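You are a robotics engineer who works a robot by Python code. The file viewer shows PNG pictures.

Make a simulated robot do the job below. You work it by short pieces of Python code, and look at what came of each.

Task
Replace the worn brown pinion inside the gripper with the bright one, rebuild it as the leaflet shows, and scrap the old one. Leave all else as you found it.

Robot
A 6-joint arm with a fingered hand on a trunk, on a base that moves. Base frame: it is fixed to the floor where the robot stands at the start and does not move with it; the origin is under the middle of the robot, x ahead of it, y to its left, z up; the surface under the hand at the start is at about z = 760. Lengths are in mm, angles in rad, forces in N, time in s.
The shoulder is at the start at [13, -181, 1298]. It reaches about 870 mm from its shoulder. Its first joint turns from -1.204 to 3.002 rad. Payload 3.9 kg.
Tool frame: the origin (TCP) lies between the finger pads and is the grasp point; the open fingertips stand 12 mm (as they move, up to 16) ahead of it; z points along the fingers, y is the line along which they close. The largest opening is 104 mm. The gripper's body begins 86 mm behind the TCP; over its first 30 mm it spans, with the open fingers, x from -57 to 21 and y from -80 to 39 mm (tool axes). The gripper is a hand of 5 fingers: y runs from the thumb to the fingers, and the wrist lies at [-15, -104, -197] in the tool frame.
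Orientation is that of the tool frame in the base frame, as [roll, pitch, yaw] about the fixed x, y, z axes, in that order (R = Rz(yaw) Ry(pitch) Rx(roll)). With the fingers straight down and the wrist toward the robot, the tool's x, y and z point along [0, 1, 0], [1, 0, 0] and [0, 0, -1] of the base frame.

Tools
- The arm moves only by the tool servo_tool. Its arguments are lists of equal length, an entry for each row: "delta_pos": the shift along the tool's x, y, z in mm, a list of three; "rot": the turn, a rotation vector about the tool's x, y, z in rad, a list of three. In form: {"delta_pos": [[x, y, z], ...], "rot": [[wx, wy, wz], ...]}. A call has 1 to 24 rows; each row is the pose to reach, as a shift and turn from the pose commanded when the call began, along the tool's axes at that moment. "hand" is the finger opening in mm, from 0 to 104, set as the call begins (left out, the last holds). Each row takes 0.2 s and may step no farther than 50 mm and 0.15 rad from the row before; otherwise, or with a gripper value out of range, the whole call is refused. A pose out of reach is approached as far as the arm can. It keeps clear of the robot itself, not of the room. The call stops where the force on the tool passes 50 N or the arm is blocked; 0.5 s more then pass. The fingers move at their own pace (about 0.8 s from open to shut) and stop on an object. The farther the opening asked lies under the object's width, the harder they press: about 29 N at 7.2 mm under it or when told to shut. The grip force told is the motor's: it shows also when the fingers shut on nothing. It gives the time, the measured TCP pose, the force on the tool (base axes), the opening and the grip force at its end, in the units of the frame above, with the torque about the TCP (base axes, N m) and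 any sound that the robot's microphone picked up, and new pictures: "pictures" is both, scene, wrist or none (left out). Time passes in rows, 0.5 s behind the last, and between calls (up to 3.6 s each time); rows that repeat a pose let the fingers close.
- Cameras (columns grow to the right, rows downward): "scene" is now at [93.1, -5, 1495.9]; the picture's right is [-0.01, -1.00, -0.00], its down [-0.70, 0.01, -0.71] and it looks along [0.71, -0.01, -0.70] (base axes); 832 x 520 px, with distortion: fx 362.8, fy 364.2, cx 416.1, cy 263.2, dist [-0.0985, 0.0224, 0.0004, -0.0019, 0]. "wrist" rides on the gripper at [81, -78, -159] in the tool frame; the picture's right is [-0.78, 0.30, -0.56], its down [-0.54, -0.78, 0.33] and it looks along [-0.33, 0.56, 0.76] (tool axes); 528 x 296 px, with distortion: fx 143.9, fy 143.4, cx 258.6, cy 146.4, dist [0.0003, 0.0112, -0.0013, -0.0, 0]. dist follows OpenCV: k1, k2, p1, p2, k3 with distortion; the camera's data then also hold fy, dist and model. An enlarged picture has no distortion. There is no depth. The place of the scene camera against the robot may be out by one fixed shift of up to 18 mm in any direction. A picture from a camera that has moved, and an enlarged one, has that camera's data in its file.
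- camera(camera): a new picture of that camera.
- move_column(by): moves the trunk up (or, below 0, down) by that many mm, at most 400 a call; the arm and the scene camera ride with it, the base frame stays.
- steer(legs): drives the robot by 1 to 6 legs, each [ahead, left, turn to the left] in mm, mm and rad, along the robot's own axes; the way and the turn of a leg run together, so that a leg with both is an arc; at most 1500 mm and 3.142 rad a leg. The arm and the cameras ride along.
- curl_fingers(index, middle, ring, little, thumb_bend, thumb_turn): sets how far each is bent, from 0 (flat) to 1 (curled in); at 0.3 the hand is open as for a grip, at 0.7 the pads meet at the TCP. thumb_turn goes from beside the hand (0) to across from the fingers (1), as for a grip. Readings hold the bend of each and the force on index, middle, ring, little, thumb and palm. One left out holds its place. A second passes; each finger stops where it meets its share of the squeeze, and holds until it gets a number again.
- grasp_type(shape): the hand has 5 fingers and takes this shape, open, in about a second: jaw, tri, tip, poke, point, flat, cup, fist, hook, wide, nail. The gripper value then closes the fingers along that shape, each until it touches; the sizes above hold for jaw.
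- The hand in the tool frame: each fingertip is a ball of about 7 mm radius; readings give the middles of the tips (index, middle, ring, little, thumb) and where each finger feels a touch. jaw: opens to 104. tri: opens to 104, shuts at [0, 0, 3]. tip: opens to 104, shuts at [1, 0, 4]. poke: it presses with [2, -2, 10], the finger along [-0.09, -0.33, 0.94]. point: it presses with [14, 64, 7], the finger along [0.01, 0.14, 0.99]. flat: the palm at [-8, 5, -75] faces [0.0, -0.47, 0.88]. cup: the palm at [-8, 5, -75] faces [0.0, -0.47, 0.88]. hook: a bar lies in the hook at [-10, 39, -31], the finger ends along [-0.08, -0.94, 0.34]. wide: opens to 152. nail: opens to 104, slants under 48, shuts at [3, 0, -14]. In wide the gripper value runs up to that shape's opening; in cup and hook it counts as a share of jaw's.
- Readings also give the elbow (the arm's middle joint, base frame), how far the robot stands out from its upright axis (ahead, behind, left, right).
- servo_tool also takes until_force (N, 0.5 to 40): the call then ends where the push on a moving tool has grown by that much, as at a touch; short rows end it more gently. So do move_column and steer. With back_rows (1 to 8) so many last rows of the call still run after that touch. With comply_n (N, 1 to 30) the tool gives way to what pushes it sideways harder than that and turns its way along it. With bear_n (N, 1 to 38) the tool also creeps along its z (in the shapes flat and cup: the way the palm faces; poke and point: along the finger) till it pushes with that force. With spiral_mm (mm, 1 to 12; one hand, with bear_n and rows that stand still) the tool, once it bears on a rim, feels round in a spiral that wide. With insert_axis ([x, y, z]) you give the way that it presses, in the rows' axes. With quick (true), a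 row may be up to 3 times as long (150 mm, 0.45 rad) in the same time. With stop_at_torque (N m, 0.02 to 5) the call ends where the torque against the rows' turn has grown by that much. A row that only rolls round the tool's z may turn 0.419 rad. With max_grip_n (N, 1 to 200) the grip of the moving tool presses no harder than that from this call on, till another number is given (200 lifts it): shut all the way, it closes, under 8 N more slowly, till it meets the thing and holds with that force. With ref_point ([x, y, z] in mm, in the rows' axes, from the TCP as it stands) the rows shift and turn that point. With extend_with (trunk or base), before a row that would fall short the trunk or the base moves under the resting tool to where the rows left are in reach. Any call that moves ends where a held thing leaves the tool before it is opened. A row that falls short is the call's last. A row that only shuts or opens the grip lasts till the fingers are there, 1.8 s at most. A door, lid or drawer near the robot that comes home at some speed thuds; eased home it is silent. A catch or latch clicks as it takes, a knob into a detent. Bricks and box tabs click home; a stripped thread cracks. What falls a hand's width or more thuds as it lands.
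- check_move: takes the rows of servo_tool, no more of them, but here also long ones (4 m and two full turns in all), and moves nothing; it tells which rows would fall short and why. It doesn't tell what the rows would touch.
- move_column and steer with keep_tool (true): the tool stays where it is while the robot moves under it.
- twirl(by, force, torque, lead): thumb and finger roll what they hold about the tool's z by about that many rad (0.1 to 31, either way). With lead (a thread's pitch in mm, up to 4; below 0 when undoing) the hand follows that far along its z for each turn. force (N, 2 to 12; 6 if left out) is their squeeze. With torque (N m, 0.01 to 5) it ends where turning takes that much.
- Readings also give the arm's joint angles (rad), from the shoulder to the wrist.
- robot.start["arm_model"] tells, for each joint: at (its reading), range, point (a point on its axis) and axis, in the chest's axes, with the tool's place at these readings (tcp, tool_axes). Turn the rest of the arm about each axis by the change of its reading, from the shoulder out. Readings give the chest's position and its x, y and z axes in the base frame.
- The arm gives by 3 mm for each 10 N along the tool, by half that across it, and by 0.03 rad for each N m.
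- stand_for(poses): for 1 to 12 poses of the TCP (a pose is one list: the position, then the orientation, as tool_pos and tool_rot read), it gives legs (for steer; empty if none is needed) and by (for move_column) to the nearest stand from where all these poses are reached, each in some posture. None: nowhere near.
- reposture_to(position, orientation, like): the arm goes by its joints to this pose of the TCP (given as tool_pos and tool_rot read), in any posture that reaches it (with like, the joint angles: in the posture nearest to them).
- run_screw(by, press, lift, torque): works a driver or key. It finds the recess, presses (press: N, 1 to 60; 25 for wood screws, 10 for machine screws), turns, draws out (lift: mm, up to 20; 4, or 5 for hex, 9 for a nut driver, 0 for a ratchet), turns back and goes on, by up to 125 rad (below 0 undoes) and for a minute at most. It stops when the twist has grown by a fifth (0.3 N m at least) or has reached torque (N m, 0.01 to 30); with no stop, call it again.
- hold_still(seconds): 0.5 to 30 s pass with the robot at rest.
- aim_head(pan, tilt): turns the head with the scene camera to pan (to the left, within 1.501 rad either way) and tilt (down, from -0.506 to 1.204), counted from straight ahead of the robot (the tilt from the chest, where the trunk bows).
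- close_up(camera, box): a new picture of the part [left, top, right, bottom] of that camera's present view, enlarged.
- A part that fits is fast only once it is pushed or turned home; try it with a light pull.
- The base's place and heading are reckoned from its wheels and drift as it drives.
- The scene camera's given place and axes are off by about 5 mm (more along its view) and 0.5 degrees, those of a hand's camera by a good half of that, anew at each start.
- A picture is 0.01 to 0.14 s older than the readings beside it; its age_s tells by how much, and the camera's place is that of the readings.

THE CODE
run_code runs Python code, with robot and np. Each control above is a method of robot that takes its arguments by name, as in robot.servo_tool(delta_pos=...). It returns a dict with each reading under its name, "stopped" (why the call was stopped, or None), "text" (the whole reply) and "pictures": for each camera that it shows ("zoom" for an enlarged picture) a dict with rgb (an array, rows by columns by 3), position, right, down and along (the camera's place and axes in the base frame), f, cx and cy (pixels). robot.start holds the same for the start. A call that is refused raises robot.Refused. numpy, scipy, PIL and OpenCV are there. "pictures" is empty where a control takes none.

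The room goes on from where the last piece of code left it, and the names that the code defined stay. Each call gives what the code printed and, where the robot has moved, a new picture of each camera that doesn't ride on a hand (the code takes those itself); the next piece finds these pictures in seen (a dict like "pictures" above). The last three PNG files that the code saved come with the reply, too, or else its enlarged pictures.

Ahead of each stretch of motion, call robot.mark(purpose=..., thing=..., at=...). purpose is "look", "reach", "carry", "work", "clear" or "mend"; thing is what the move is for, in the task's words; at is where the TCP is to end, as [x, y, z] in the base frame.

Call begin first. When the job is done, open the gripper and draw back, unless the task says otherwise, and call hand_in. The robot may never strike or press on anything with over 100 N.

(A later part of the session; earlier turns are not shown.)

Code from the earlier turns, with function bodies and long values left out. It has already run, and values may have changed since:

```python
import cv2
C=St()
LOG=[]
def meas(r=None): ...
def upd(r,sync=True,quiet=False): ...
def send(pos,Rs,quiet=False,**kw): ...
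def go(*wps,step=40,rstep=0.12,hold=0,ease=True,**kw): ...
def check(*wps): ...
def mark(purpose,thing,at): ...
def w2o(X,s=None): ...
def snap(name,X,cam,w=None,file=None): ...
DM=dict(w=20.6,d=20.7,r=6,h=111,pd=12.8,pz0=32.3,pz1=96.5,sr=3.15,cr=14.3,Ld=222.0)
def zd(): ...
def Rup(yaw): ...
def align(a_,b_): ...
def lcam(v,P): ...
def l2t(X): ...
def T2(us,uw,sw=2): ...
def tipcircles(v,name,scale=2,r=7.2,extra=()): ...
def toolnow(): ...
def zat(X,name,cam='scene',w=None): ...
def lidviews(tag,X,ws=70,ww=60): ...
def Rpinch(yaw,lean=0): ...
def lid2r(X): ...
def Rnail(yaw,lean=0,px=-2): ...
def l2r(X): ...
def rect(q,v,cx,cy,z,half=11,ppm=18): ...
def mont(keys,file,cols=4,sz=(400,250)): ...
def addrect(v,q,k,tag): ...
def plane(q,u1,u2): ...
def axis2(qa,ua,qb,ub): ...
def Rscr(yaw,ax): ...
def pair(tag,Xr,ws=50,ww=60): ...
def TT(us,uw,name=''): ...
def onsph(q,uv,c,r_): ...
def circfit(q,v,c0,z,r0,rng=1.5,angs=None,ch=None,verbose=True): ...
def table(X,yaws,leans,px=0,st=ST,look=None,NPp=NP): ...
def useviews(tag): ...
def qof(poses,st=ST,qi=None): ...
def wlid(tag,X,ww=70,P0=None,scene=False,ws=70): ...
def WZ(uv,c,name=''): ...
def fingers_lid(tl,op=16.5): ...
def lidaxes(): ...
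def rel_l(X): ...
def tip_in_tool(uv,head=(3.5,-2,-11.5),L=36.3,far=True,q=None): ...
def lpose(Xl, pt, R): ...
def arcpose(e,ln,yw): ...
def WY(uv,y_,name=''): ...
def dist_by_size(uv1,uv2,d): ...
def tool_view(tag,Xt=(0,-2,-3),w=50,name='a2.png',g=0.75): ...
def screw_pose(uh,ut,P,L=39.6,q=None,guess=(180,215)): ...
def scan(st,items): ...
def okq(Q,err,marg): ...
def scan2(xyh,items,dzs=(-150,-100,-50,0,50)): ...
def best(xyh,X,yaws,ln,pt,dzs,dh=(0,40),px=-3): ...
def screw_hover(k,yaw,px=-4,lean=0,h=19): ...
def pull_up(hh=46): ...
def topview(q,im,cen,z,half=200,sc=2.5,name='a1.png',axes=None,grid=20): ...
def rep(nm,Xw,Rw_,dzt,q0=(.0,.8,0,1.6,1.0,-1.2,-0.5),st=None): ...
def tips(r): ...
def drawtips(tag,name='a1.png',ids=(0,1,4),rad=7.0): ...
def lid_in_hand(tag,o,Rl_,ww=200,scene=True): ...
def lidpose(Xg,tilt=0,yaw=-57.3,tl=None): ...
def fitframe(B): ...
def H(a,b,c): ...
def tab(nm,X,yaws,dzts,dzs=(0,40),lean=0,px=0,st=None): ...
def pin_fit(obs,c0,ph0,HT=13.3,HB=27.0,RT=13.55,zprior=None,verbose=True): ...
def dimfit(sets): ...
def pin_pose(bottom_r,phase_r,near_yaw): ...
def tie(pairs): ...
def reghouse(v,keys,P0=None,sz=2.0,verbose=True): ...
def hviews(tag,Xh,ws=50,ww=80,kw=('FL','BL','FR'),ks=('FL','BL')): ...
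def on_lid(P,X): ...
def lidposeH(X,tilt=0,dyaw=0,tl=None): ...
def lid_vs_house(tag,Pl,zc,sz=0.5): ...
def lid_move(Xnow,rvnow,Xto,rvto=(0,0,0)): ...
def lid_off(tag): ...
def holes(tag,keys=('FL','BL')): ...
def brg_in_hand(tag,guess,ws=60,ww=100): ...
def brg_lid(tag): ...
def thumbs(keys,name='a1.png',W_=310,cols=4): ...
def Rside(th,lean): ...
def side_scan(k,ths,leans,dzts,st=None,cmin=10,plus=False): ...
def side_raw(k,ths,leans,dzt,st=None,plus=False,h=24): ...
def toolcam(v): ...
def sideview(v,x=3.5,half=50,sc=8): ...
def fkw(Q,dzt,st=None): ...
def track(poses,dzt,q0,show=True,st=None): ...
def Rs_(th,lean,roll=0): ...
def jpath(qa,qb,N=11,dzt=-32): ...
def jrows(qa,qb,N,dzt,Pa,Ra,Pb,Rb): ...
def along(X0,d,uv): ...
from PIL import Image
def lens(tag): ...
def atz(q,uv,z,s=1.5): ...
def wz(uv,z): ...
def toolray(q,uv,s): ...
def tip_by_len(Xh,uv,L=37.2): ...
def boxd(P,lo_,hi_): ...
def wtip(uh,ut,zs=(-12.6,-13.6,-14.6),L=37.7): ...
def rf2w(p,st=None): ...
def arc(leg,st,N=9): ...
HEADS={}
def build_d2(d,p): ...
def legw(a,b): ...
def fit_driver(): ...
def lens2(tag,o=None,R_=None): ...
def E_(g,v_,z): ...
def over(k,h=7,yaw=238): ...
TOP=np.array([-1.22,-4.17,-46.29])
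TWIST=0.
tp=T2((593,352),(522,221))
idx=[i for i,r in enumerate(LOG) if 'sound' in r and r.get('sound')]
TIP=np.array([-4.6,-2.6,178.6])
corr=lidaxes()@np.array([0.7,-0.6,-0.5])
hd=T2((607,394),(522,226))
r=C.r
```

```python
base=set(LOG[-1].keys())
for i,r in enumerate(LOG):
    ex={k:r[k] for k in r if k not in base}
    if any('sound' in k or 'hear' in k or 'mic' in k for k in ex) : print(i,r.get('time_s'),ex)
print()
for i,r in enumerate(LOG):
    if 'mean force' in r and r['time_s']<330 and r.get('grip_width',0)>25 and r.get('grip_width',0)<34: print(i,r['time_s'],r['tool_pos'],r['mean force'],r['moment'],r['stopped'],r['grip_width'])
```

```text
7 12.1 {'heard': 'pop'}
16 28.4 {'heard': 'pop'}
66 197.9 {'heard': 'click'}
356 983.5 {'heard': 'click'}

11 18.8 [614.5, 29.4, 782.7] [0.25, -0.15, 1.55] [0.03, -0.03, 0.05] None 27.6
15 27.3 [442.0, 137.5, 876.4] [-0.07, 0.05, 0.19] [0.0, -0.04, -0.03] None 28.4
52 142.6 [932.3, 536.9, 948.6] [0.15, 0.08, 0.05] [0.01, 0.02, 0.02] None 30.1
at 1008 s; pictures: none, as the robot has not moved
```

```python
for i in range(52,105):
    r=LOG[i]; print(i,r['time_s'],r['tool_pos'],r.get('mean force',r['force']),r['moment'],r['stopped'],r['grip_width'],{k:r[k] for k in r if k not in base})
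```

```text
52 142.6 [932.3, 536.9, 948.6] [0.15, 0.08, 0.05] [0.01, 0.02, 0.02] None 30.1 {}
53 145.0 [932.7, 537.1, 1029.8] [-0.6, 0.4, -3.7] [0.02, 0.01, 0.0] None 29.2 {}
54 147.2 [833.6, 600.7, 1025.6] [1.3, -0.4, -3.4] [0.01, 0.02, 0.05] None 28.4 {}
55 149.0 [742.4, 570.7, 1024.1] [0.5, -0.3, -3.3] [0.02, 0.03, -0.02] None 29.6 {}
56 154.1 [744.1, 570.9, 1022.8] [0.4, 0.0, -2.7] [0.03, 0.0, -0.02] None 28.8 {}
57 158.9 [685.5, 264.3, 1023.5] [-0.1, -0.3, -2.5] [0.02, 0.02, 0.0] None 28.8 {}
58 160.1 [684.7, 264.6, 1023.2] [0.6, 0.6, -2.6] [-0.03, 0.02, 0.02] None 28.5 {}
59 163.0 [476.6, 159.1, 1063.6] [-0.2, 0.5, -2.9] [0.0, 0.01, -0.02] None 28.2 {}
60 164.1 [475.6, 159.8, 1039.8] [0.3, -0.3, -3.6] [0.02, 0.01, 0.01] None 28.2 {}
61 165.0 [469.3, 159.4, 1040.6] [-0.2, 0.6, -2.9] [-0.03, 0.01, -0.01] None 28.2 {}
62 189.2 [473.4, 167.3, 1031.0] [0.1, 0.4, -3.8] [-0.02, -0.04, 0.01] it comes no further out 29.4 {'turned': 0.0}
63 190.5 [473.6, 165.4, 1070.8] [-0.4, -0.1, -3.8] [-0.03, -0.03, -0.01] None 28.7 {}
64 194.2 [268.8, 137.1, 818.1] [0.2, 0.2, -3.6] [0.02, 0.01, -0.01] None 28.1 {}
65 195.1 [274.6, 139.3, 818.8] [0.0, -0.1, -4.2] [-0.05, 0.01, 0.02] None 28.1 {}
66 197.9 [286.1, 141.5, 817.4] [-0.8, -0.4, -4.1] [-0.06, 0.06, 0.05] None 28.2 {'heard': 'click'}
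67 200.4 [419.6, 136.9, 1054.9] [0.7, 0.1, -3.3] [-0.01, 0.01, -0.03] None 28.2 {}
68 201.5 [421.4, 135.2, 1039.7] [-0.8, -0.3, -3.5] [-0.01, 0.0, -0.03] None 28.1 {}
69 202.1 [418.7, 133.1, 1040.6] [0.1, -0.6, -2.8] [-0.02, 0.0, -0.01] None 28.2 {}
70 202.6 [419.6, 134.4, 1040.9] [-0.2, 0.0, -3.1] [-0.01, 0.04, 0.05] None 28.2 {}
71 284.1 [419.5, 134.2, 1032.4] [0.2, -0.5, -2.2] [-0.02, 0.03, 0.0] it comes no further out 29.7 {'turned': 0.0}
72 285.8 [418.2, 135.0, 1048.0] [-0.2, 0.5, -3.6] [-0.07, 0.05, 0.0] None 29.7 {}
73 286.6 [420.3, 132.3, 1043.1] [-0.4, -1.2, -3.1] [-0.01, 0.0, 0.0] None 29.7 {}
74 287.3 [419.1, 134.5, 1042.1] [0.1, -0.1, -3.5] [0.02, -0.02, 0.02] None 29.7 {}
75 380.7 [419.0, 139.2, 1035.8] [-1.8, -1.0, -4.0] [-0.11, 0.05, 0.01] the bit has found no recess 29.8 {'turned': 0.0}
76 383.3 [419.1, 138.6, 1032.3] [-0.58, -0.62, 7.02] [-0.2, 0.04, 0.0] None 30.3 {}
77 392.8 [419.0, 137.2, 1038.7] [-0.7, -0.7, -4.5] [-0.01, 0.0, 0.02] None 30.2 {}
78 392.8 [419.0, 137.2, 1038.7] [-0.7, -0.7, -4.5] [-0.01, 0.0, 0.02] None 30.2 {}
79 395.2 [471.6, 165.4, 1044.5] [0.6, 0.3, -3.9] [0.05, 0.0, -0.03] None 30.2 {}
80 399.3 [470.0, 165.3, 1027.6] [-0.16, 0.32, 10.64] [0.03, 0.03, -0.3] None 30.1 {}
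81 408.4 [469.1, 165.2, 1028.8] [-1.25, -0.2, 14.64] [-0.01, 0.12, -0.03] None 30.6 {}
82 412.4 [470.3, 164.8, 1040.7] [0.4, -0.4, -4.0] [0.04, -0.03, -0.01] None 30.0 {}
83 412.4 [470.3, 164.8, 1040.7] [0.4, -0.4, -4.0] [0.04, -0.03, -0.01] None 30.0 {}
84 413.7 [471.0, 165.4, 1043.5] [-0.16, 0.06, -3.22] [0.02, -0.01, 0.01] None 33.3 {}
85 415.8 [527.2, 68.9, 1050.1] [0.5, -0.5, -3.4] [0.04, -0.01, 0.0] None 32.7 {}
86 416.8 [527.4, 68.8, 1050.0] [0.0, 0.25, -3.16] [-0.02, 0.0, 0.01] None 39.8 {}
87 417.5 [527.4, 68.8, 1049.9] [-0.06, -0.27, -3.06] [-0.01, 0.03, 0.04] None 21.4 {}
88 419.0 [534.0, 68.2, 1046.9] [-0.6, 0.5, -3.7] [0.01, -0.01, 0.01] None 21.4 {}
89 419.7 [533.7, 71.7, 1040.3] [0.5, 0.2, -4.5] [0.0, -0.01, -0.01] None 21.3 {}
90 422.6 [530.9, 70.2, 1035.9] [0.04, -0.28, 10.2] [-0.07, 0.01, -0.01] None 22.1 {}
91 425.9 [529.8, 70.4, 1051.8] [-0.1, 0.3, -3.7] [0.01, -0.02, 0.01] None 21.1 {}
92 425.9 [529.8, 70.4, 1051.8] [-0.1, 0.3, -3.7] [0.01, -0.02, 0.01] None 21.1 {}
93 427.6 [483.2, 37.8, 1046.8] [0.8, 0.2, -3.1] [-0.03, -0.05, -0.04] None 21.7 {}
94 428.6 [479.2, 38.5, 1039.4] [0.8, -0.4, -3.4] [0.01, -0.01, -0.01] None 20.9 {}
95 431.7 [481.4, 36.2, 1033.3] [0.34, 0.06, 10.41] [-0.01, 0.05, -0.04] None 21.9 {}
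96 435.8 [477.6, 38.0, 1051.3] [-0.4, 0.1, -3.3] [-0.04, 0.0, 0.01] None 21.4 {}
97 435.8 [477.6, 38.0, 1051.3] [-0.4, 0.1, -3.3] [-0.04, 0.0, 0.01] None 21.4 {}
98 439.6 [694.7, 261.8, 1042.8] [-0.1, 0.4, -2.5] [-0.03, 0.0, 0.01] None 21.4 {}
99 443.8 [760.6, 545.1, 1044.7] [-0.8, 0.0, -3.1] [-0.04, 0.01, 0.03] None 21.4 {}
100 449.1 [759.8, 544.8, 1045.4] [0.8, 0.0, -3.2] [-0.02, -0.01, 0.03] None 21.4 {}
101 450.3 [759.1, 545.2, 1044.2] [-0.5, 0.2, -2.5] [-0.01, 0.0, -0.03] None 21.4 {}
102 451.8 [853.9, 573.8, 1043.4] [-0.6, 0.7, -2.1] [-0.01, 0.0, 0.01] None 21.2 {}
103 453.9 [962.0, 513.1, 1037.3] [-0.3, 0.5, -4.2] [-0.03, -0.01, -0.03] None 21.2 {}
104 455.3 [958.9, 511.1, 1023.5] [-0.5, -0.2, -3.5] [-0.01, -0.02, 0.02] None 21.2 {}
at 1008 s; pictures: none, as the robot has not moved
```

```python
ims=[]
for i in range(3):
    z=snap('tmp',w2o(H(-55.2,31.5,4)),'scene',w=30); y=snap('tmp2',w2o(H(-55.2,31.5,4)),'wrist',w=25)
    a=z['rgb']; b=y['rgb']; h,w=a.shape[:2]; h2,w2=b.shape[:2]
    ims.append(np.vstack([cv2.resize(a[h//2-50:h//2+50,w//2-50:w//2+50],(400,400),interpolation=cv2.INTER_CUBIC),cv2.resize(b[h2//2-50:h2//2+50,w2//2-50:w2//2+50],(400,400),interpolation=cv2.INTER_CUBIC)]))
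Image.fromarray(np.hstack(ims)).save('a1.png')
```

```text
at 1011 s; pictures: a1.png
```

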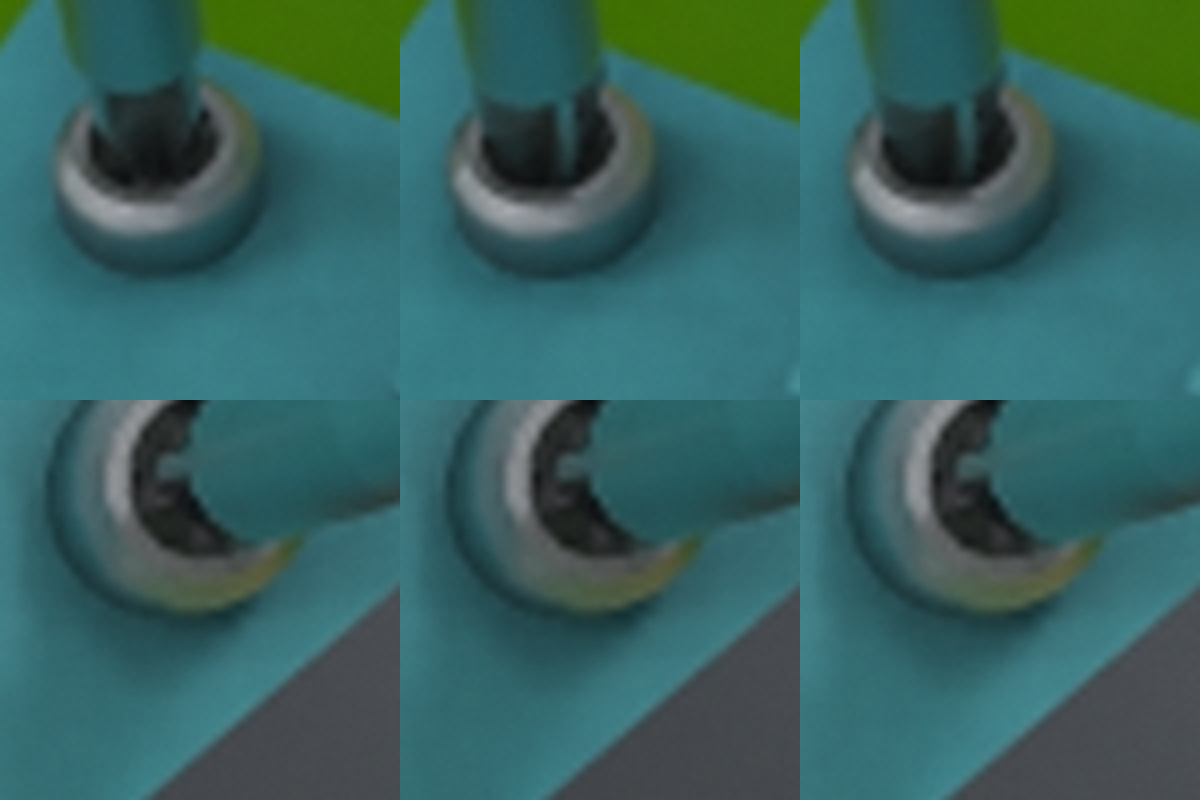

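```python
ims=[]
for i in range(6):
    z=snap('tmp',w2o(H(-55.2,32,3)),'scene',w=30); y=snap('tmp2',w2o(H(-55.2,31.5,4))+np.array([-5,0,0]),'wrist',w=25)
    a=z['rgb']; b=y['rgb']; h,w=a.shape[:2]; h2,w2=b.shape[:2]
    ims.append(np.vstack([cv2.resize(a[h//2-45:h//2+45,w//2-45:w//2+45],(260,260),interpolation=cv2.INTER_CUBIC),cv2.resize(b[h2//2-70:h2//2+70,w2//2-70:w2//2+70],(260,260),interpolation=cv2.INTER_CUBIC)]))
Image.fromarray(np.hstack(ims)).save('a1.png')
r=robot.hold_still(seconds=0.5); upd(r,sync=False)
```

```text
t 1011.8 pos [ 474.1  147.2 1026.7] rpy [ 179.79   -0.63 -125.31] F [-0.9, -3.6, 11.2] M [0.11, 0.54, 0.67] w 28.4 gf 28.8 ff [13.8, 21.8, 2.8, 0.1, 31.9, 0.1] stop None
   > mean force: [-0.15, -0.07, 5.3]
   > touch: [[5.9, 16.4, 3.8], [-11.3, 24.9, 5.3], [-22.7, 14.5, -1.0], -, [-10.5, -22.0, 2.4]]
   > stops so far: 2
at 1012 s; pictures: scene, a1.png
```

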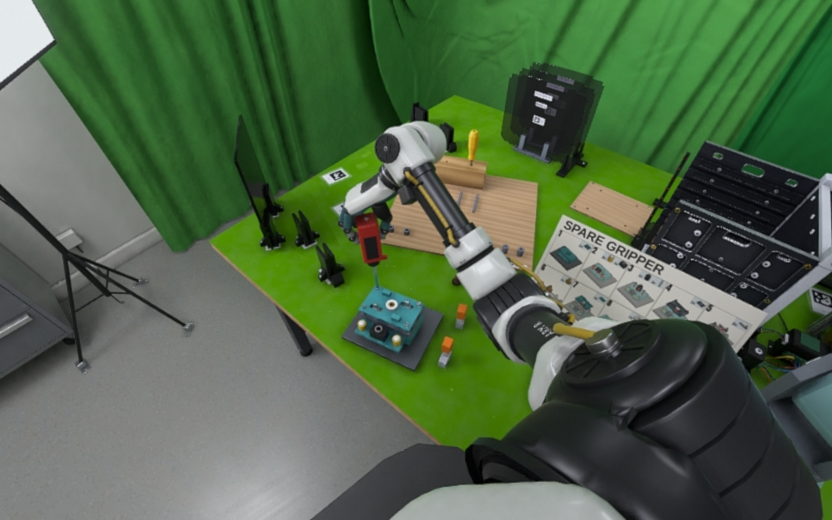

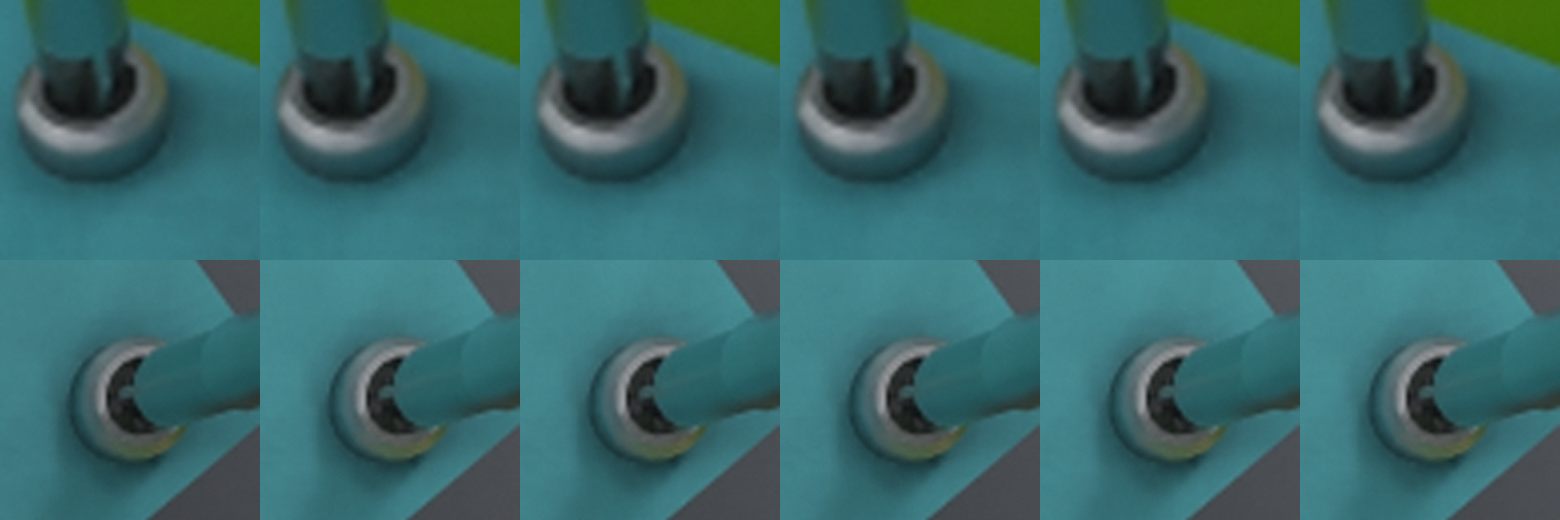

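```python
C.p,C.R=meas()
mark('clear','back-left screw',C.p+[0,0,30])
r=go((C.p+[0,0,30],),step=12,ease=False)
print(r['text'][:300])
lidviews('268',H(*HEADS['BL'])+[0,0,0],ws=45,ww=50)
```

```text
t 1013.5 pos [ 476.2  150.3 1055. ] rpy [-179.97   -0.69 -125.82] F [-0.1, -0.6, -3.2] M [-0.02, 0.01, 0.01] w 29.5 gf 29.1 ff [15.8, 10.6, 1.0, 0.0, 26.3, 0.0] stop None
   > touch: [[5.5, 18.7, 4.2], [-11.6, 23.5, 5.0], [-21.2, 13.6, 0.2], -, [-4.0, -21.1, 2.3]]
   > joints allow a turn about the tool's z of: [2.618, -0.524]
   > stops so far: 2
time_s: 1013.5
tool_pos: [476.2, 150.3, 1055.0]
tool_rot: [-3.141, -0.012, -2.196]
force: [-0.1, -0.6, -3.2]
moment: [-0.02, 0.01, 0.01]
grip_width: 29.5
grasp_force: 29.1
shape: jaw
bend: [0.58, 0.54, 0.65, 0.63, 0.58, 1.0]
finger forces: [15.8, 10.6, 1.0, 0.0, 26.3, 0.0]
fingertips: [[7.2, 23.1, 4
n [614] med 0.35 x=464.60(0.07) y=111.38(0.08) z=852.32(0.05) yaw=-57.65(0.09)
n [609] med 0.20 x=459.04(0.11) y=109.82(0.11) z=853.31(0.65) yaw=-57.65(0.14)
at 1014 s; pictures: scene, a1.png, a2.png
```

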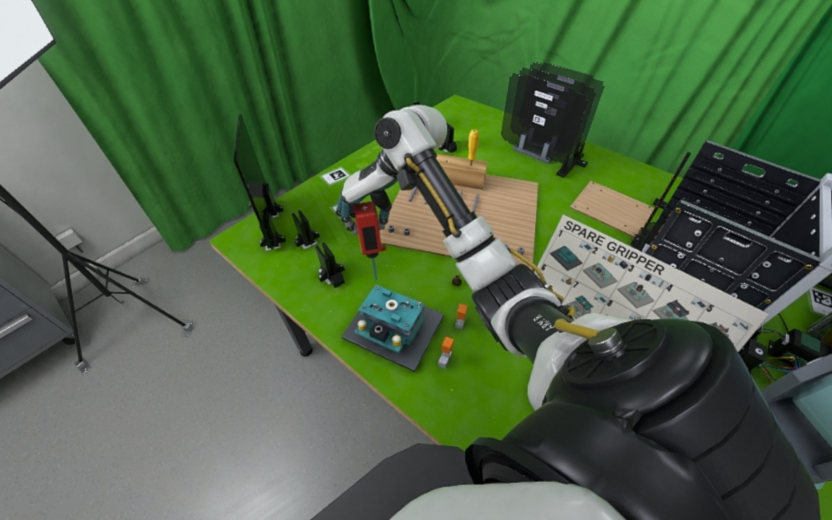

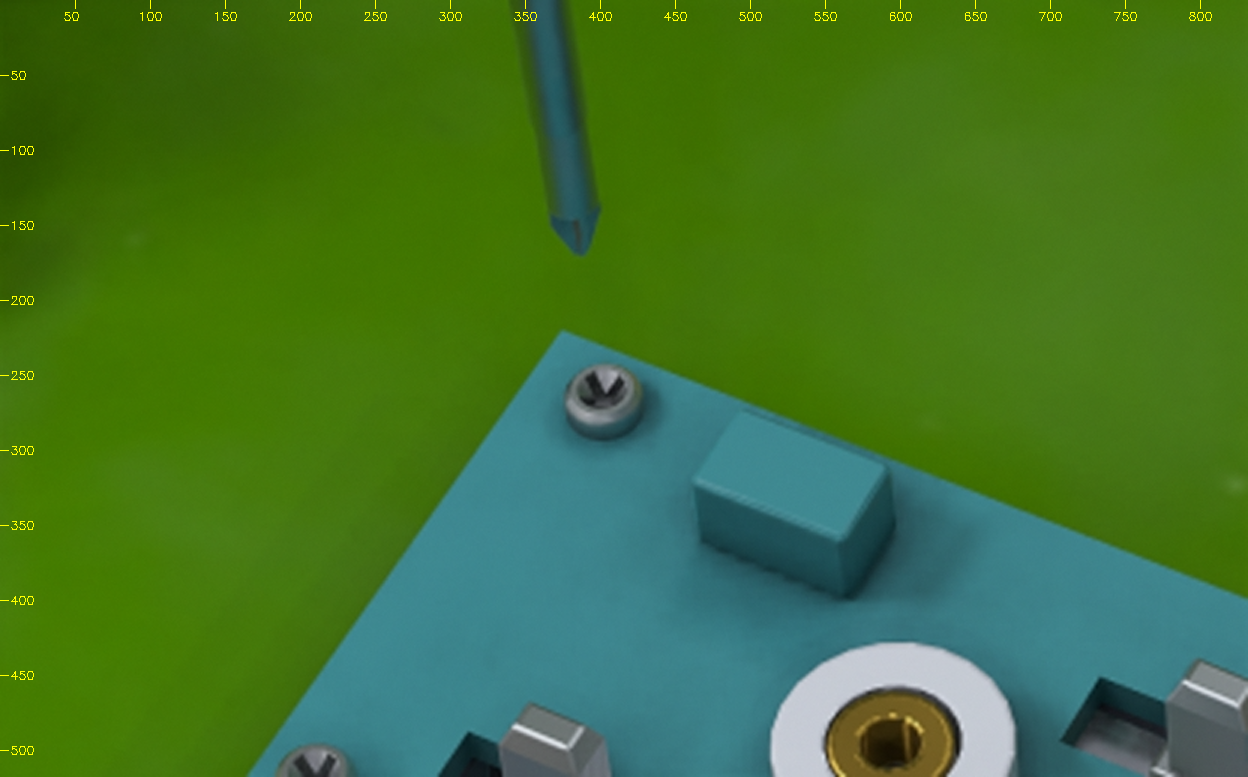

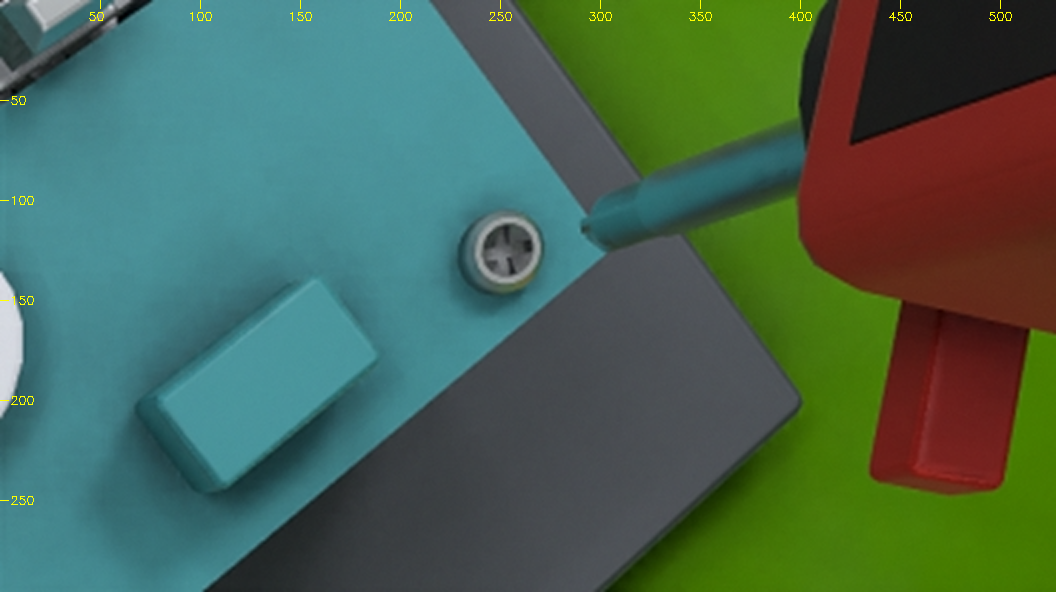

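```python
tp=T2((581,254),(582,228)); hd=T2((604,387),(509,249))
d=fit_driver(); print(l2t(tp))
```

```text
lid [-55.8  33.4  26.4] tool [ -4.1  -2.7 175.6] err 0.1
lid [-55.   32.8   3. ] tool [ -3.5  -3.1 199. ] err 0.3
n [235, 116, 85] med 0.20 tx=460.29(1.86) ty=173.49(2.05) tz=877.65(1.89) rx=-0.51(0.36) ry=-0.53(0.18) dyaw=70.93(0.52)
TIP [ -3.96  -4.21 177.32] TOP [ -1.86  -1.53 -48.16] twist -12.9
[ -4.1   -2.69 175.58]
at 1014 s; pictures: a1.png, a2.png
```

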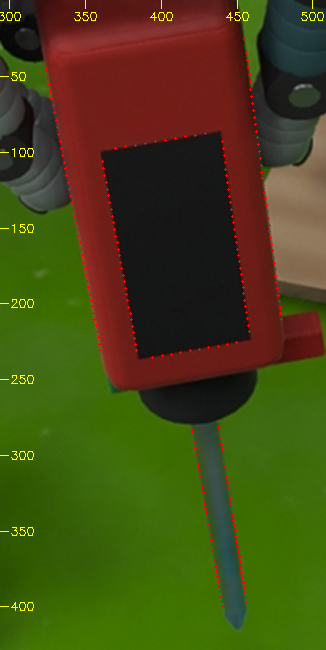

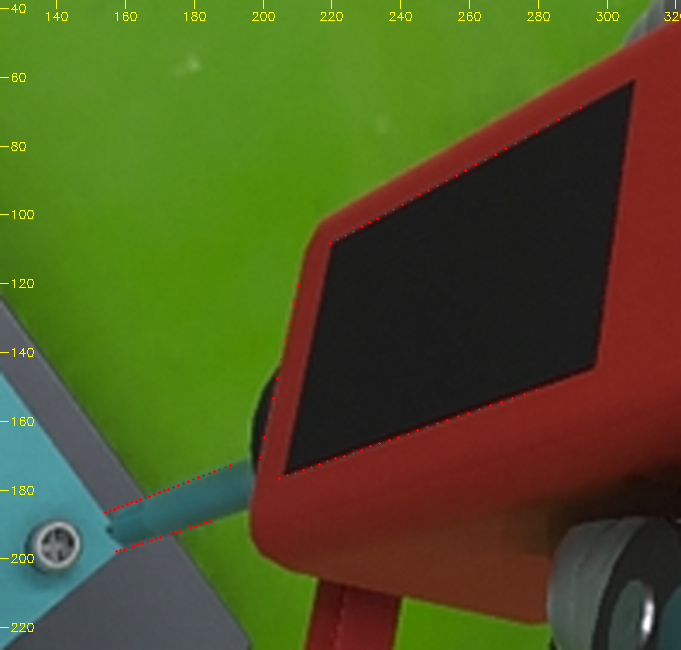

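```python
dT=np.array([-4.1,-2.7,175.6])-TIP; TIP=TIP+dT; TOP=TOP+dT
def to_screw(k,h=6,yaw=238):
    pm,Rm=meas(); R=Rup(yaw)
    tipnow=C.tl[0]+C.tl[1]@TIP
    A=lidaxes(); base_=pm+Rm@TIP
    tgt=base_+A@(HEADS[k]+[0,0,h]-tipnow)-R@TIP
    hi_=base_+A@(np.r_[HEADS[k][:2],max(tipnow[2],25)]-tipnow)-R@TIP
    return hi_,tgt,R
h_,t_,R_=to_screw('FR'); print(h_,t_); check((h_,R_),(t_,R_))
mark('reach','front-right screw',t_)
go((h_,R_),(t_,R_),step=25,hold=1)
lidviews('269',H(*HEADS['FR'])+[0,0,3],ws=30,ww=25)
print('model tip', C.tl[0]+C.tl[1]@TIP)
```

```text
[ 475.     21.3  1055.02] [ 475.     21.3  1041.44]
every row is in reach
t 1016.3 pos [ 474.1   23.  1040.4] rpy [ 179.34   -0.46 -126.28] F [1.0, -0.5, -3.1] M [-0.05, 0.02, 0.02] w 29.1 gf 28.5 ff [14.1, 12.2, 1.5, 0.1, 25.8, 0.0] stop None
   > touch: [[5.6, 18.7, 3.6], [-10.2, 23.4, 4.9], [-21.9, 14.8, 0.1], -, [-7.4, -21.0, 2.5]]
   > joints allow a turn about the tool's z of: [2.269, -0.873]
   > stops so far: 2
n [584] med 0.31 x=464.55(0.07) y=111.33(0.08) z=852.32(0.05) yaw=-57.65(0.08)
n [419] med 0.54 x=459.07(0.21) y=112.21(0.46) z=851.64(1.25) yaw=-58.48(0.26)
model tip [ 55.74 -28.94  11.84]
at 1016 s; pictures: scene, a1.png, a2.png
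```

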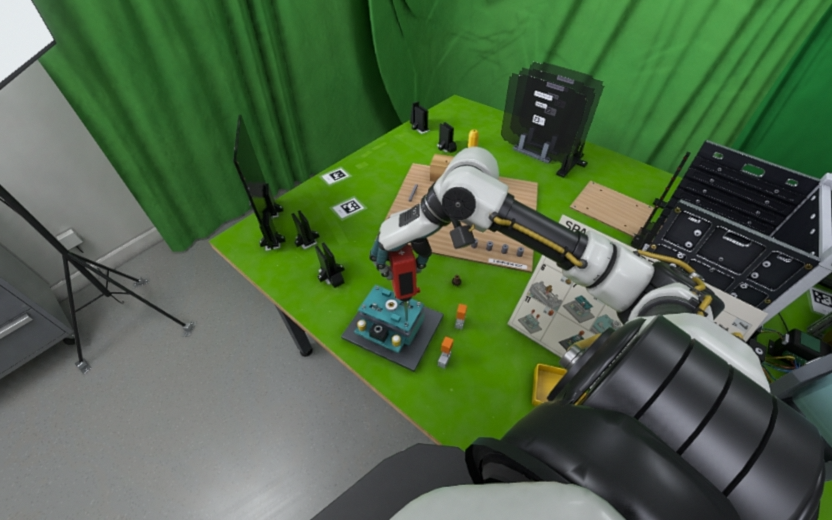

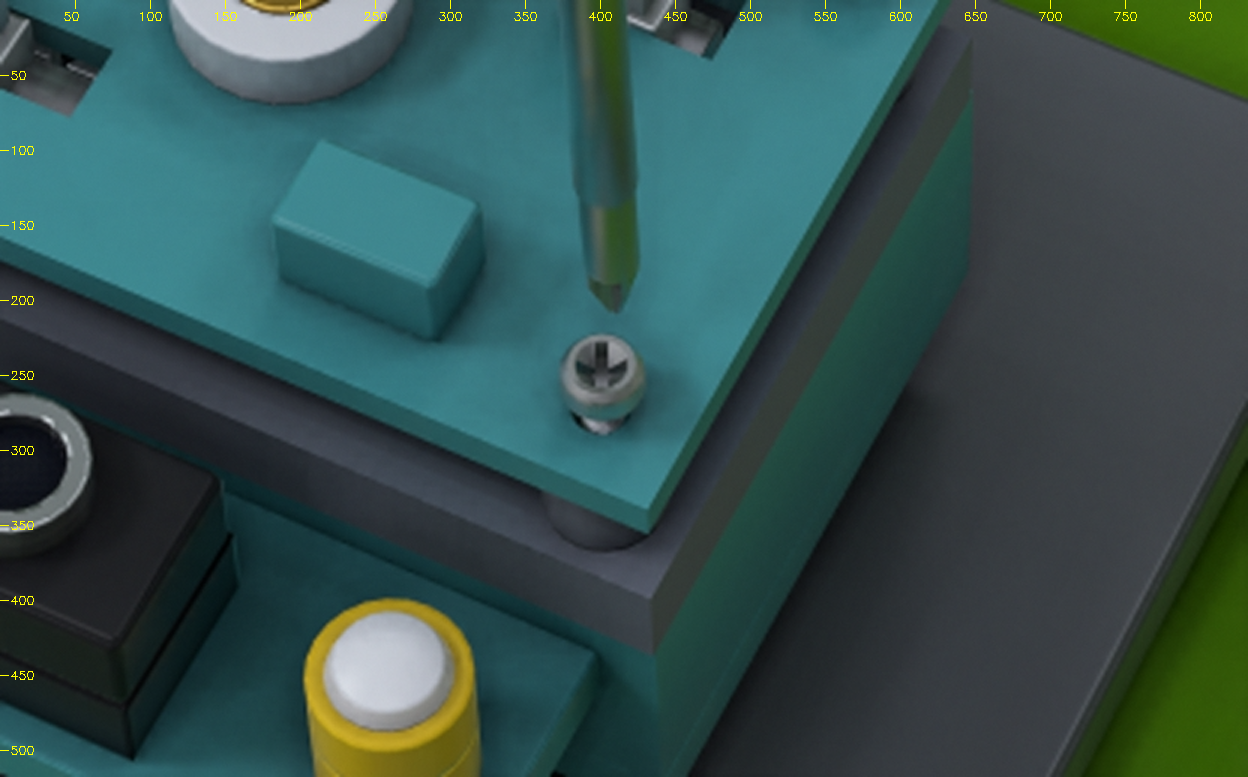

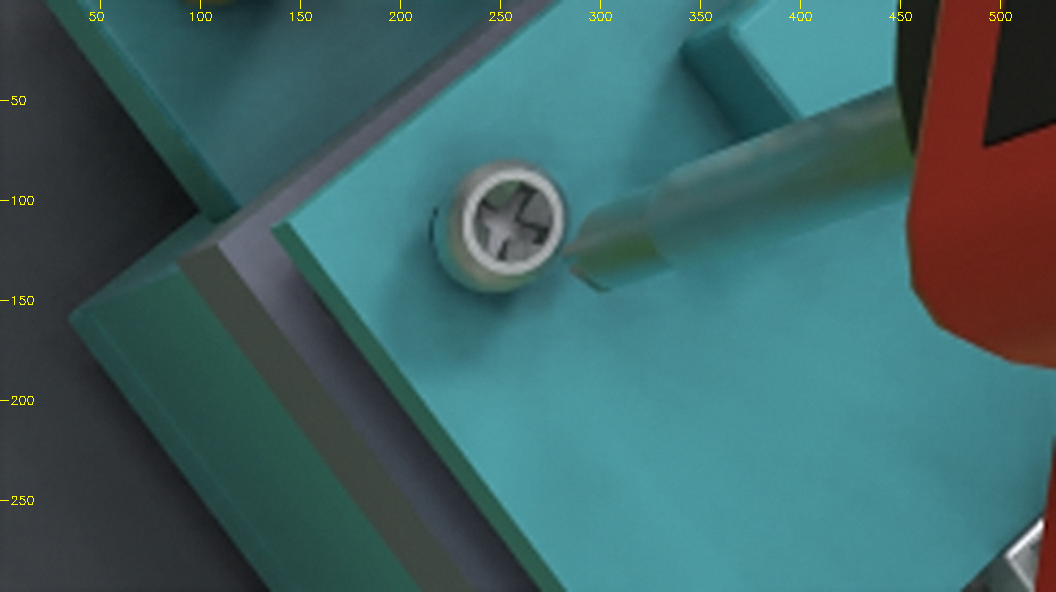

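```python
tp=T2((613,312),(564,256)); hd=T2((602,366),(513,219)); print(tp-hd)
```

```text
lid [ 54.9 -26.   10.5] tool [ -7.2  -3.3 176.9] err 0.4
lid [ 55.2 -29.9   6. ] tool [ -3.6  -1.8 181.4] err 0.1
[-0.25  3.91  4.5 ]
at 1016 s; pictures: none, as the robot has not moved
```

```python
corr=lidaxes()@np.array([0.2,-4.2,-0.8]); mark('reach','front-right screw',C.p+corr)
go((C.p+corr,),step=4,hold=1)
lidviews('270',H(*HEADS['FR'])+[0,0,3],ws=30,ww=25)
```

```text
t 1017.3 pos [ 468.9   21.5 1038.3] rpy [ 179.34   -0.46 -126.28] F [0.2, 0.0, -3.4] M [0.0, 0.01, 0.01] w 29.1 gf 29.5 ff [14.1, 11.8, 1.4, 0.0, 26.1, 0.0] stop None
   > touch: [[5.6, 18.8, 4.6], [-12.1, 23.3, 5.1], [-22.0, 14.6, -1.6], -, [-6.8, -21.7, 2.1]]
   > joints allow a turn about the tool's z of: [2.269, -0.873]
   > stops so far: 2
n [575] med 0.31 x=464.55(0.07) y=111.44(0.08) z=852.32(0.05) yaw=-57.65(0.09)
n [396] med 0.54 x=459.79(0.22) y=112.57(0.47) z=851.78(1.25) yaw=-58.41(0.29)
at 1017 s; pictures: scene, a1.png, a2.png
```

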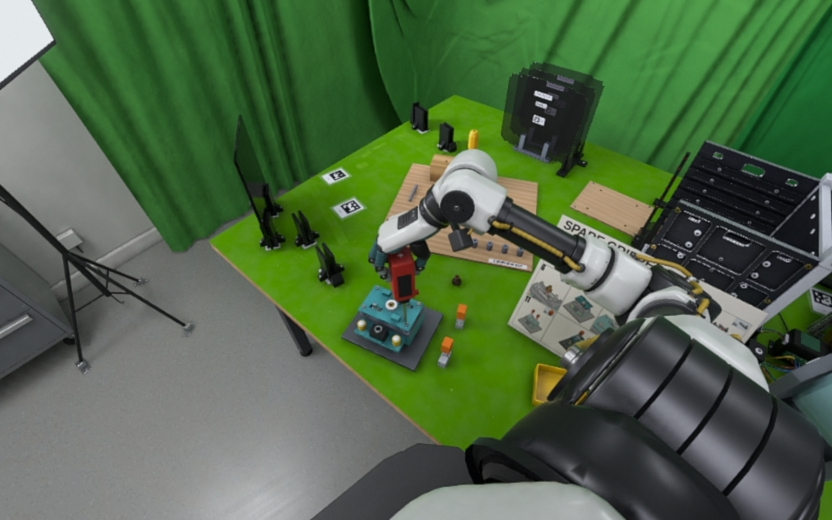

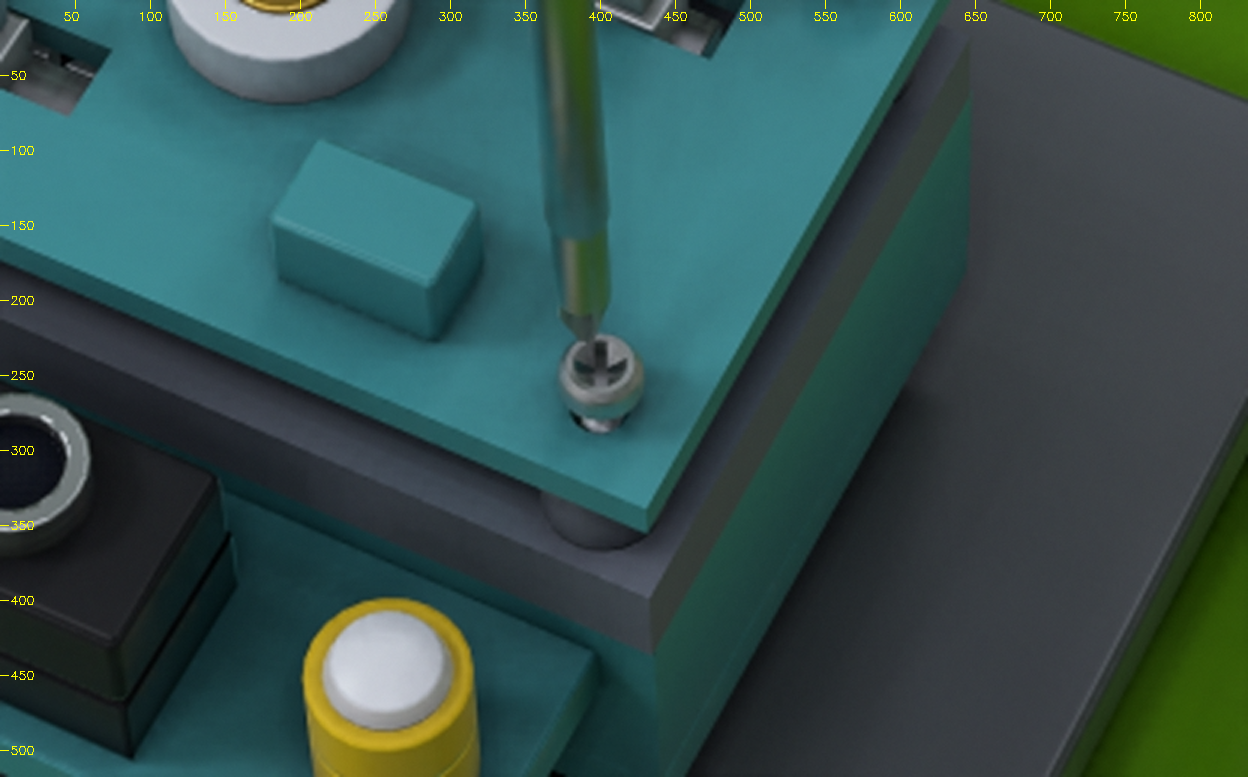

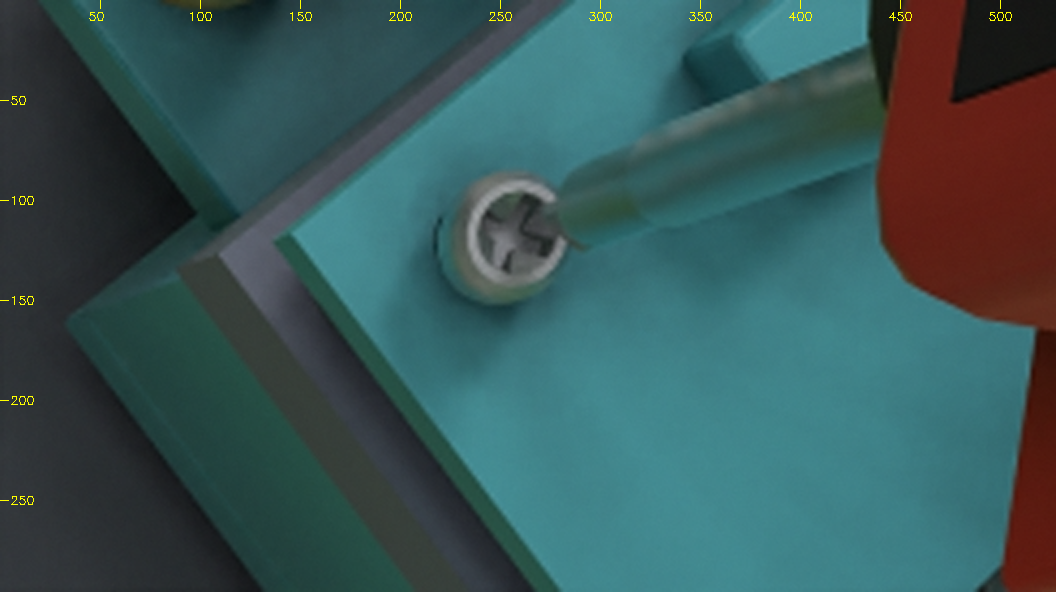

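```python
tp=T2((586,342),(546,215)); hd=T2((601,366),(517,231)); off=tp-hd; print(off)
def tighten(name,corr,lift=28,n0=13,N=15,nmax=5):
    mark('work',name,C.p+corr+[0,0,-10]); z0=meas()[0][2]
    def rep_(r): print('t',r['time_s'],'dz %.1f'%(r['tool_pos'][2]-z0),'F',r.get('mean force'),r['force'],'M',r['moment'],'tips',[np.round(t[1],1) for t in r['fingertips'][:2]],'w',r['grip_width'],r.get('heard'),r['stopped'])
    r=go((C.p+corr,),hold=n0,bear_n=N,insert_axis=zd().tolist(),quiet=True); rep_(r); z=r['tool_pos'][2]
    for i in range(nmax):
        if r['stopped'] or abs(r['moment'][2])>0.3: break
        r=send([C.p]*3,[C.R]*3,bear_n=N,insert_axis=zd().tolist(),quiet=True); rep_(r)
        dz=z-r['tool_pos'][2]; z=r['tool_pos'][2]
        if dz<0.35 and z0-z>8: break
    mark('clear',name,C.p+[0,0,lift]); r=go((C.p+[0,0,lift],),step=14,ease=False); return r
corr=lidaxes()@np.array([-off[0],-off[1]-0.4,0]); print(corr)
tighten('front-right screw',corr)
lidviews('271',H(*HEADS['FR'])+[0,0,3],ws=30,ww=50)
```

```text
lid [ 53.8 -29.8   9.3] tool [ -8.   -3.1 176.2] err 0.3
lid [ 55.2 -29.9   5.9] tool [ -7.4  -4.4 179.6] err 0.1
[-1.45  0.02  3.45]
[ 0.3  -1.48  0.  ]
t 1020.7 dz -9.8 F [0.09, -0.1, 9.74] [-0.1, 0.3, 9.5] M [-0.04, -0.09, -0.01] tips [np.float64(22.8), np.float64(26.6)] w 30.7 None None
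t 1021.8 dz -12.2 F [0.57, -0.6, 9.57] [-0.8, -0.2, 10.0] M [0.01, -0.04, 0.29] tips [np.float64(21.8), np.float64(27.5)] w 30.6 None None
t 1022.9 dz -11.4 F [0.0, -0.33, 11.06] [0.2, 0.3, 12.7] M [0.08, 0.02, 0.4] tips [np.float64(20.4), np.float64(27.6)] w 30.4 None None
t 1024.0 pos [ 469.1   19.6 1049.5] rpy [ 179.45   -0.69 -126.39] F [-0.4, -0.2, -3.0] M [-0.01, 0.0, 0.03] w 30.3 gf 29.1 ff [15.2, 11.9, 3.9, 0.0, 26.3, 0.0] stop None
   > touch: [[5.2, 17.9, 3.8], [-12.2, 24.4, 4.5], [-23.3, 14.9, 0.0], -, [-10.6, -20.8, 1.1]]
   > joints allow a turn about the tool's z of: [2.269, -0.873]
   > stops so far: 2
n [587] med 0.30 x=464.46(0.07) y=111.32(0.08) z=852.32(0.05) yaw=-57.66(0.08)
n [405] med 0.46 x=460.06(0.22) y=110.93(0.47) z=851.17(1.25) yaw=-58.22(0.30)
at 1024 s; pictures: scene, a1.png, a2.png
```

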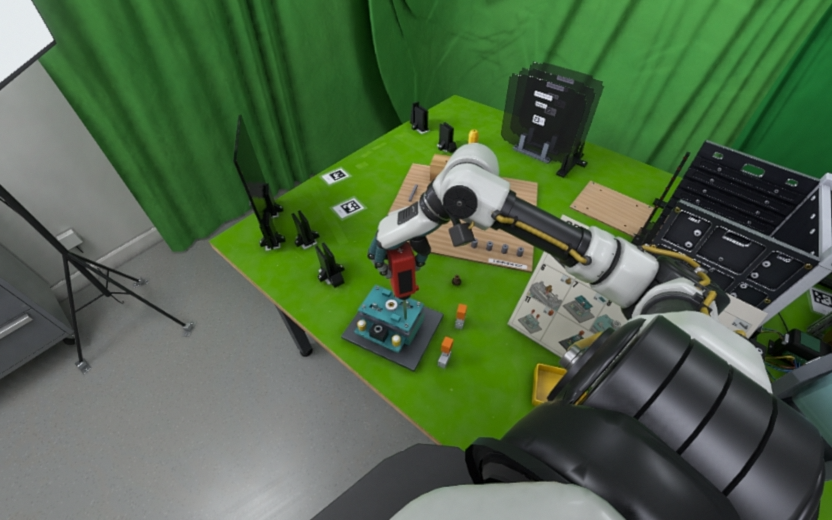

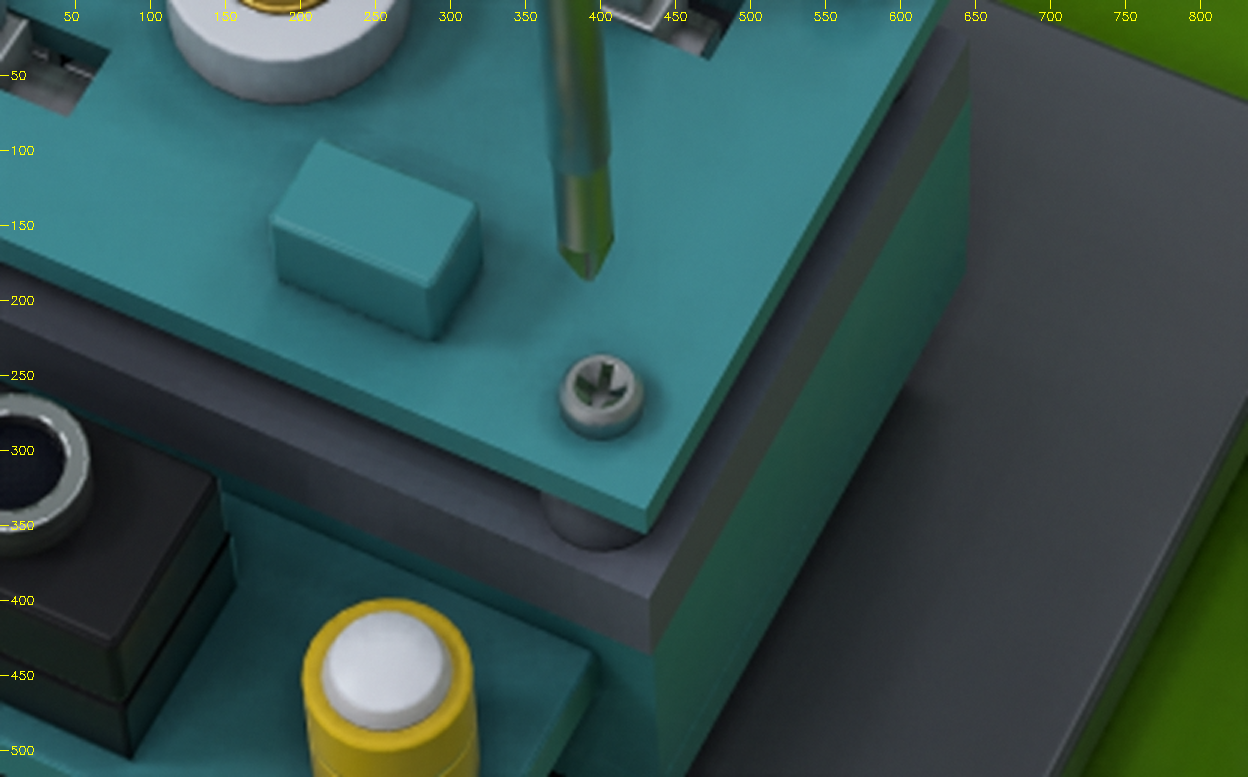

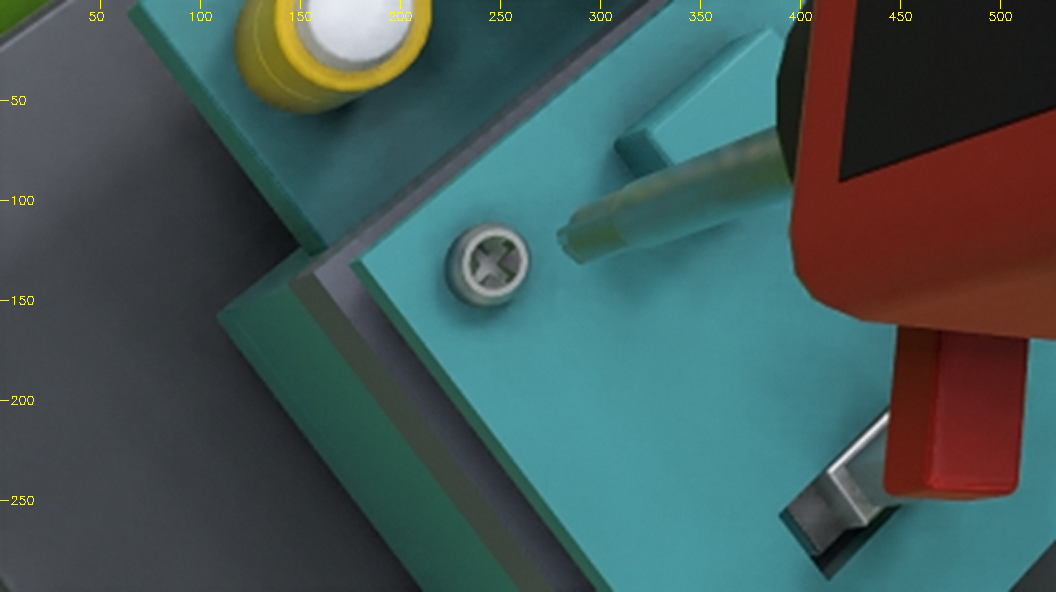

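```python
tp=T2((588,279),(560,238)); hd=T2((602,384),(495,261))
d=fit_driver(); print(l2t(tp))
```

```text
lid [ 54.4 -30.   22.6] tool [ -9.7  -3.5 174.2] err 0.1
lid [ 55.4 -30.2   3.2] tool [ -9.4  -4.5 193.5] err 0.0
n [114, 84, 38] med 0.91 tx=457.17(1.94) ty=40.35(2.27) tz=874.77(2.11) rx=-1.42(0.42) ry=0.51(0.23) dyaw=68.68(0.61)
TIP [  0.57  -3.06 174.73] TOP [ -2.52   0.4  -50.73] twist -11.2
[ -9.74  -3.46 174.16]
at 1024 s; pictures: a1.png, a2.png
```

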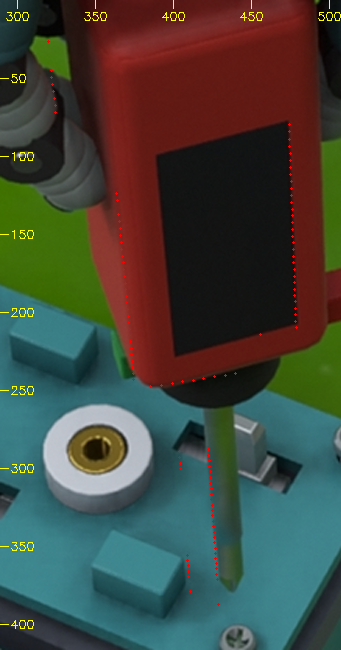

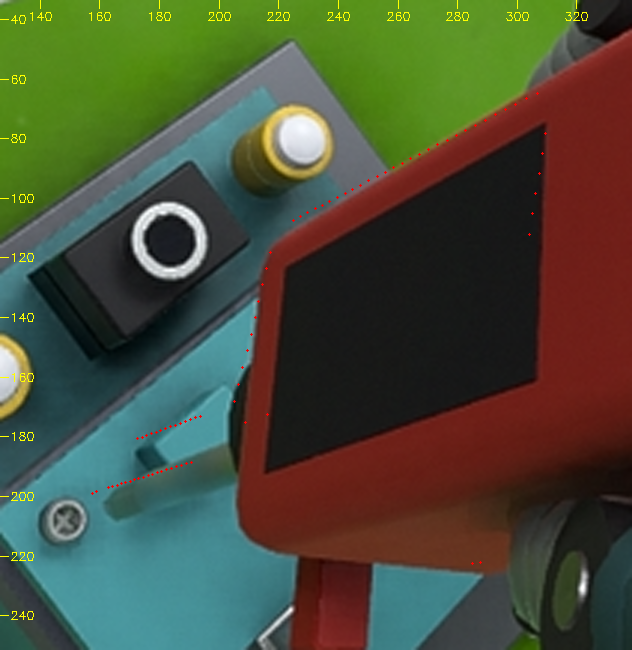

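```python
TIP=np.array([-9.7,-4.9,175.8]); TOP=np.array([-6.5,-1.5,-49.6]); TWIST=-20.
d=fit_driver(); print(C.r['fingertips'],C.r['touch']); print(DM)
```

```text
n [189, 133, 92] med 0.21 tx=465.81(1.83) ty=47.97(1.93) tz=875.19(1.73) rx=0.43(0.27) ry=-0.95(0.17) dyaw=76.20(0.36)
TIP [-10.5   -6.24 174.14] TOP [ -4.35  -1.86 -51.23] twist -18.7
[[6.3, 22.0, 4.0], [-10.1, 27.6, 4.5], [-27.1, 15.8, -0.1], [-43.4, 19.6, -11.9], [-10.5, -24.7, 0.4]] [[5.2, 17.9, 3.8], [-12.2, 24.4, 4.5], [-23.3, 14.9, 0.0], None, [-10.6, -20.8, 1.1]]
{'w': np.float64(20.418649561512833), 'd': np.float64(20.846954691507207), 'r': 6, 'h': 111, 'pd': np.float64(12.860570827262816), 'pz0': 32.3, 'pz1': np.float64(96.85816545003362), 'sr': 3.15, 'cr': 14.3, 'Ld': 225.5}
at 1024 s; pictures: a1.png, a2.png
```

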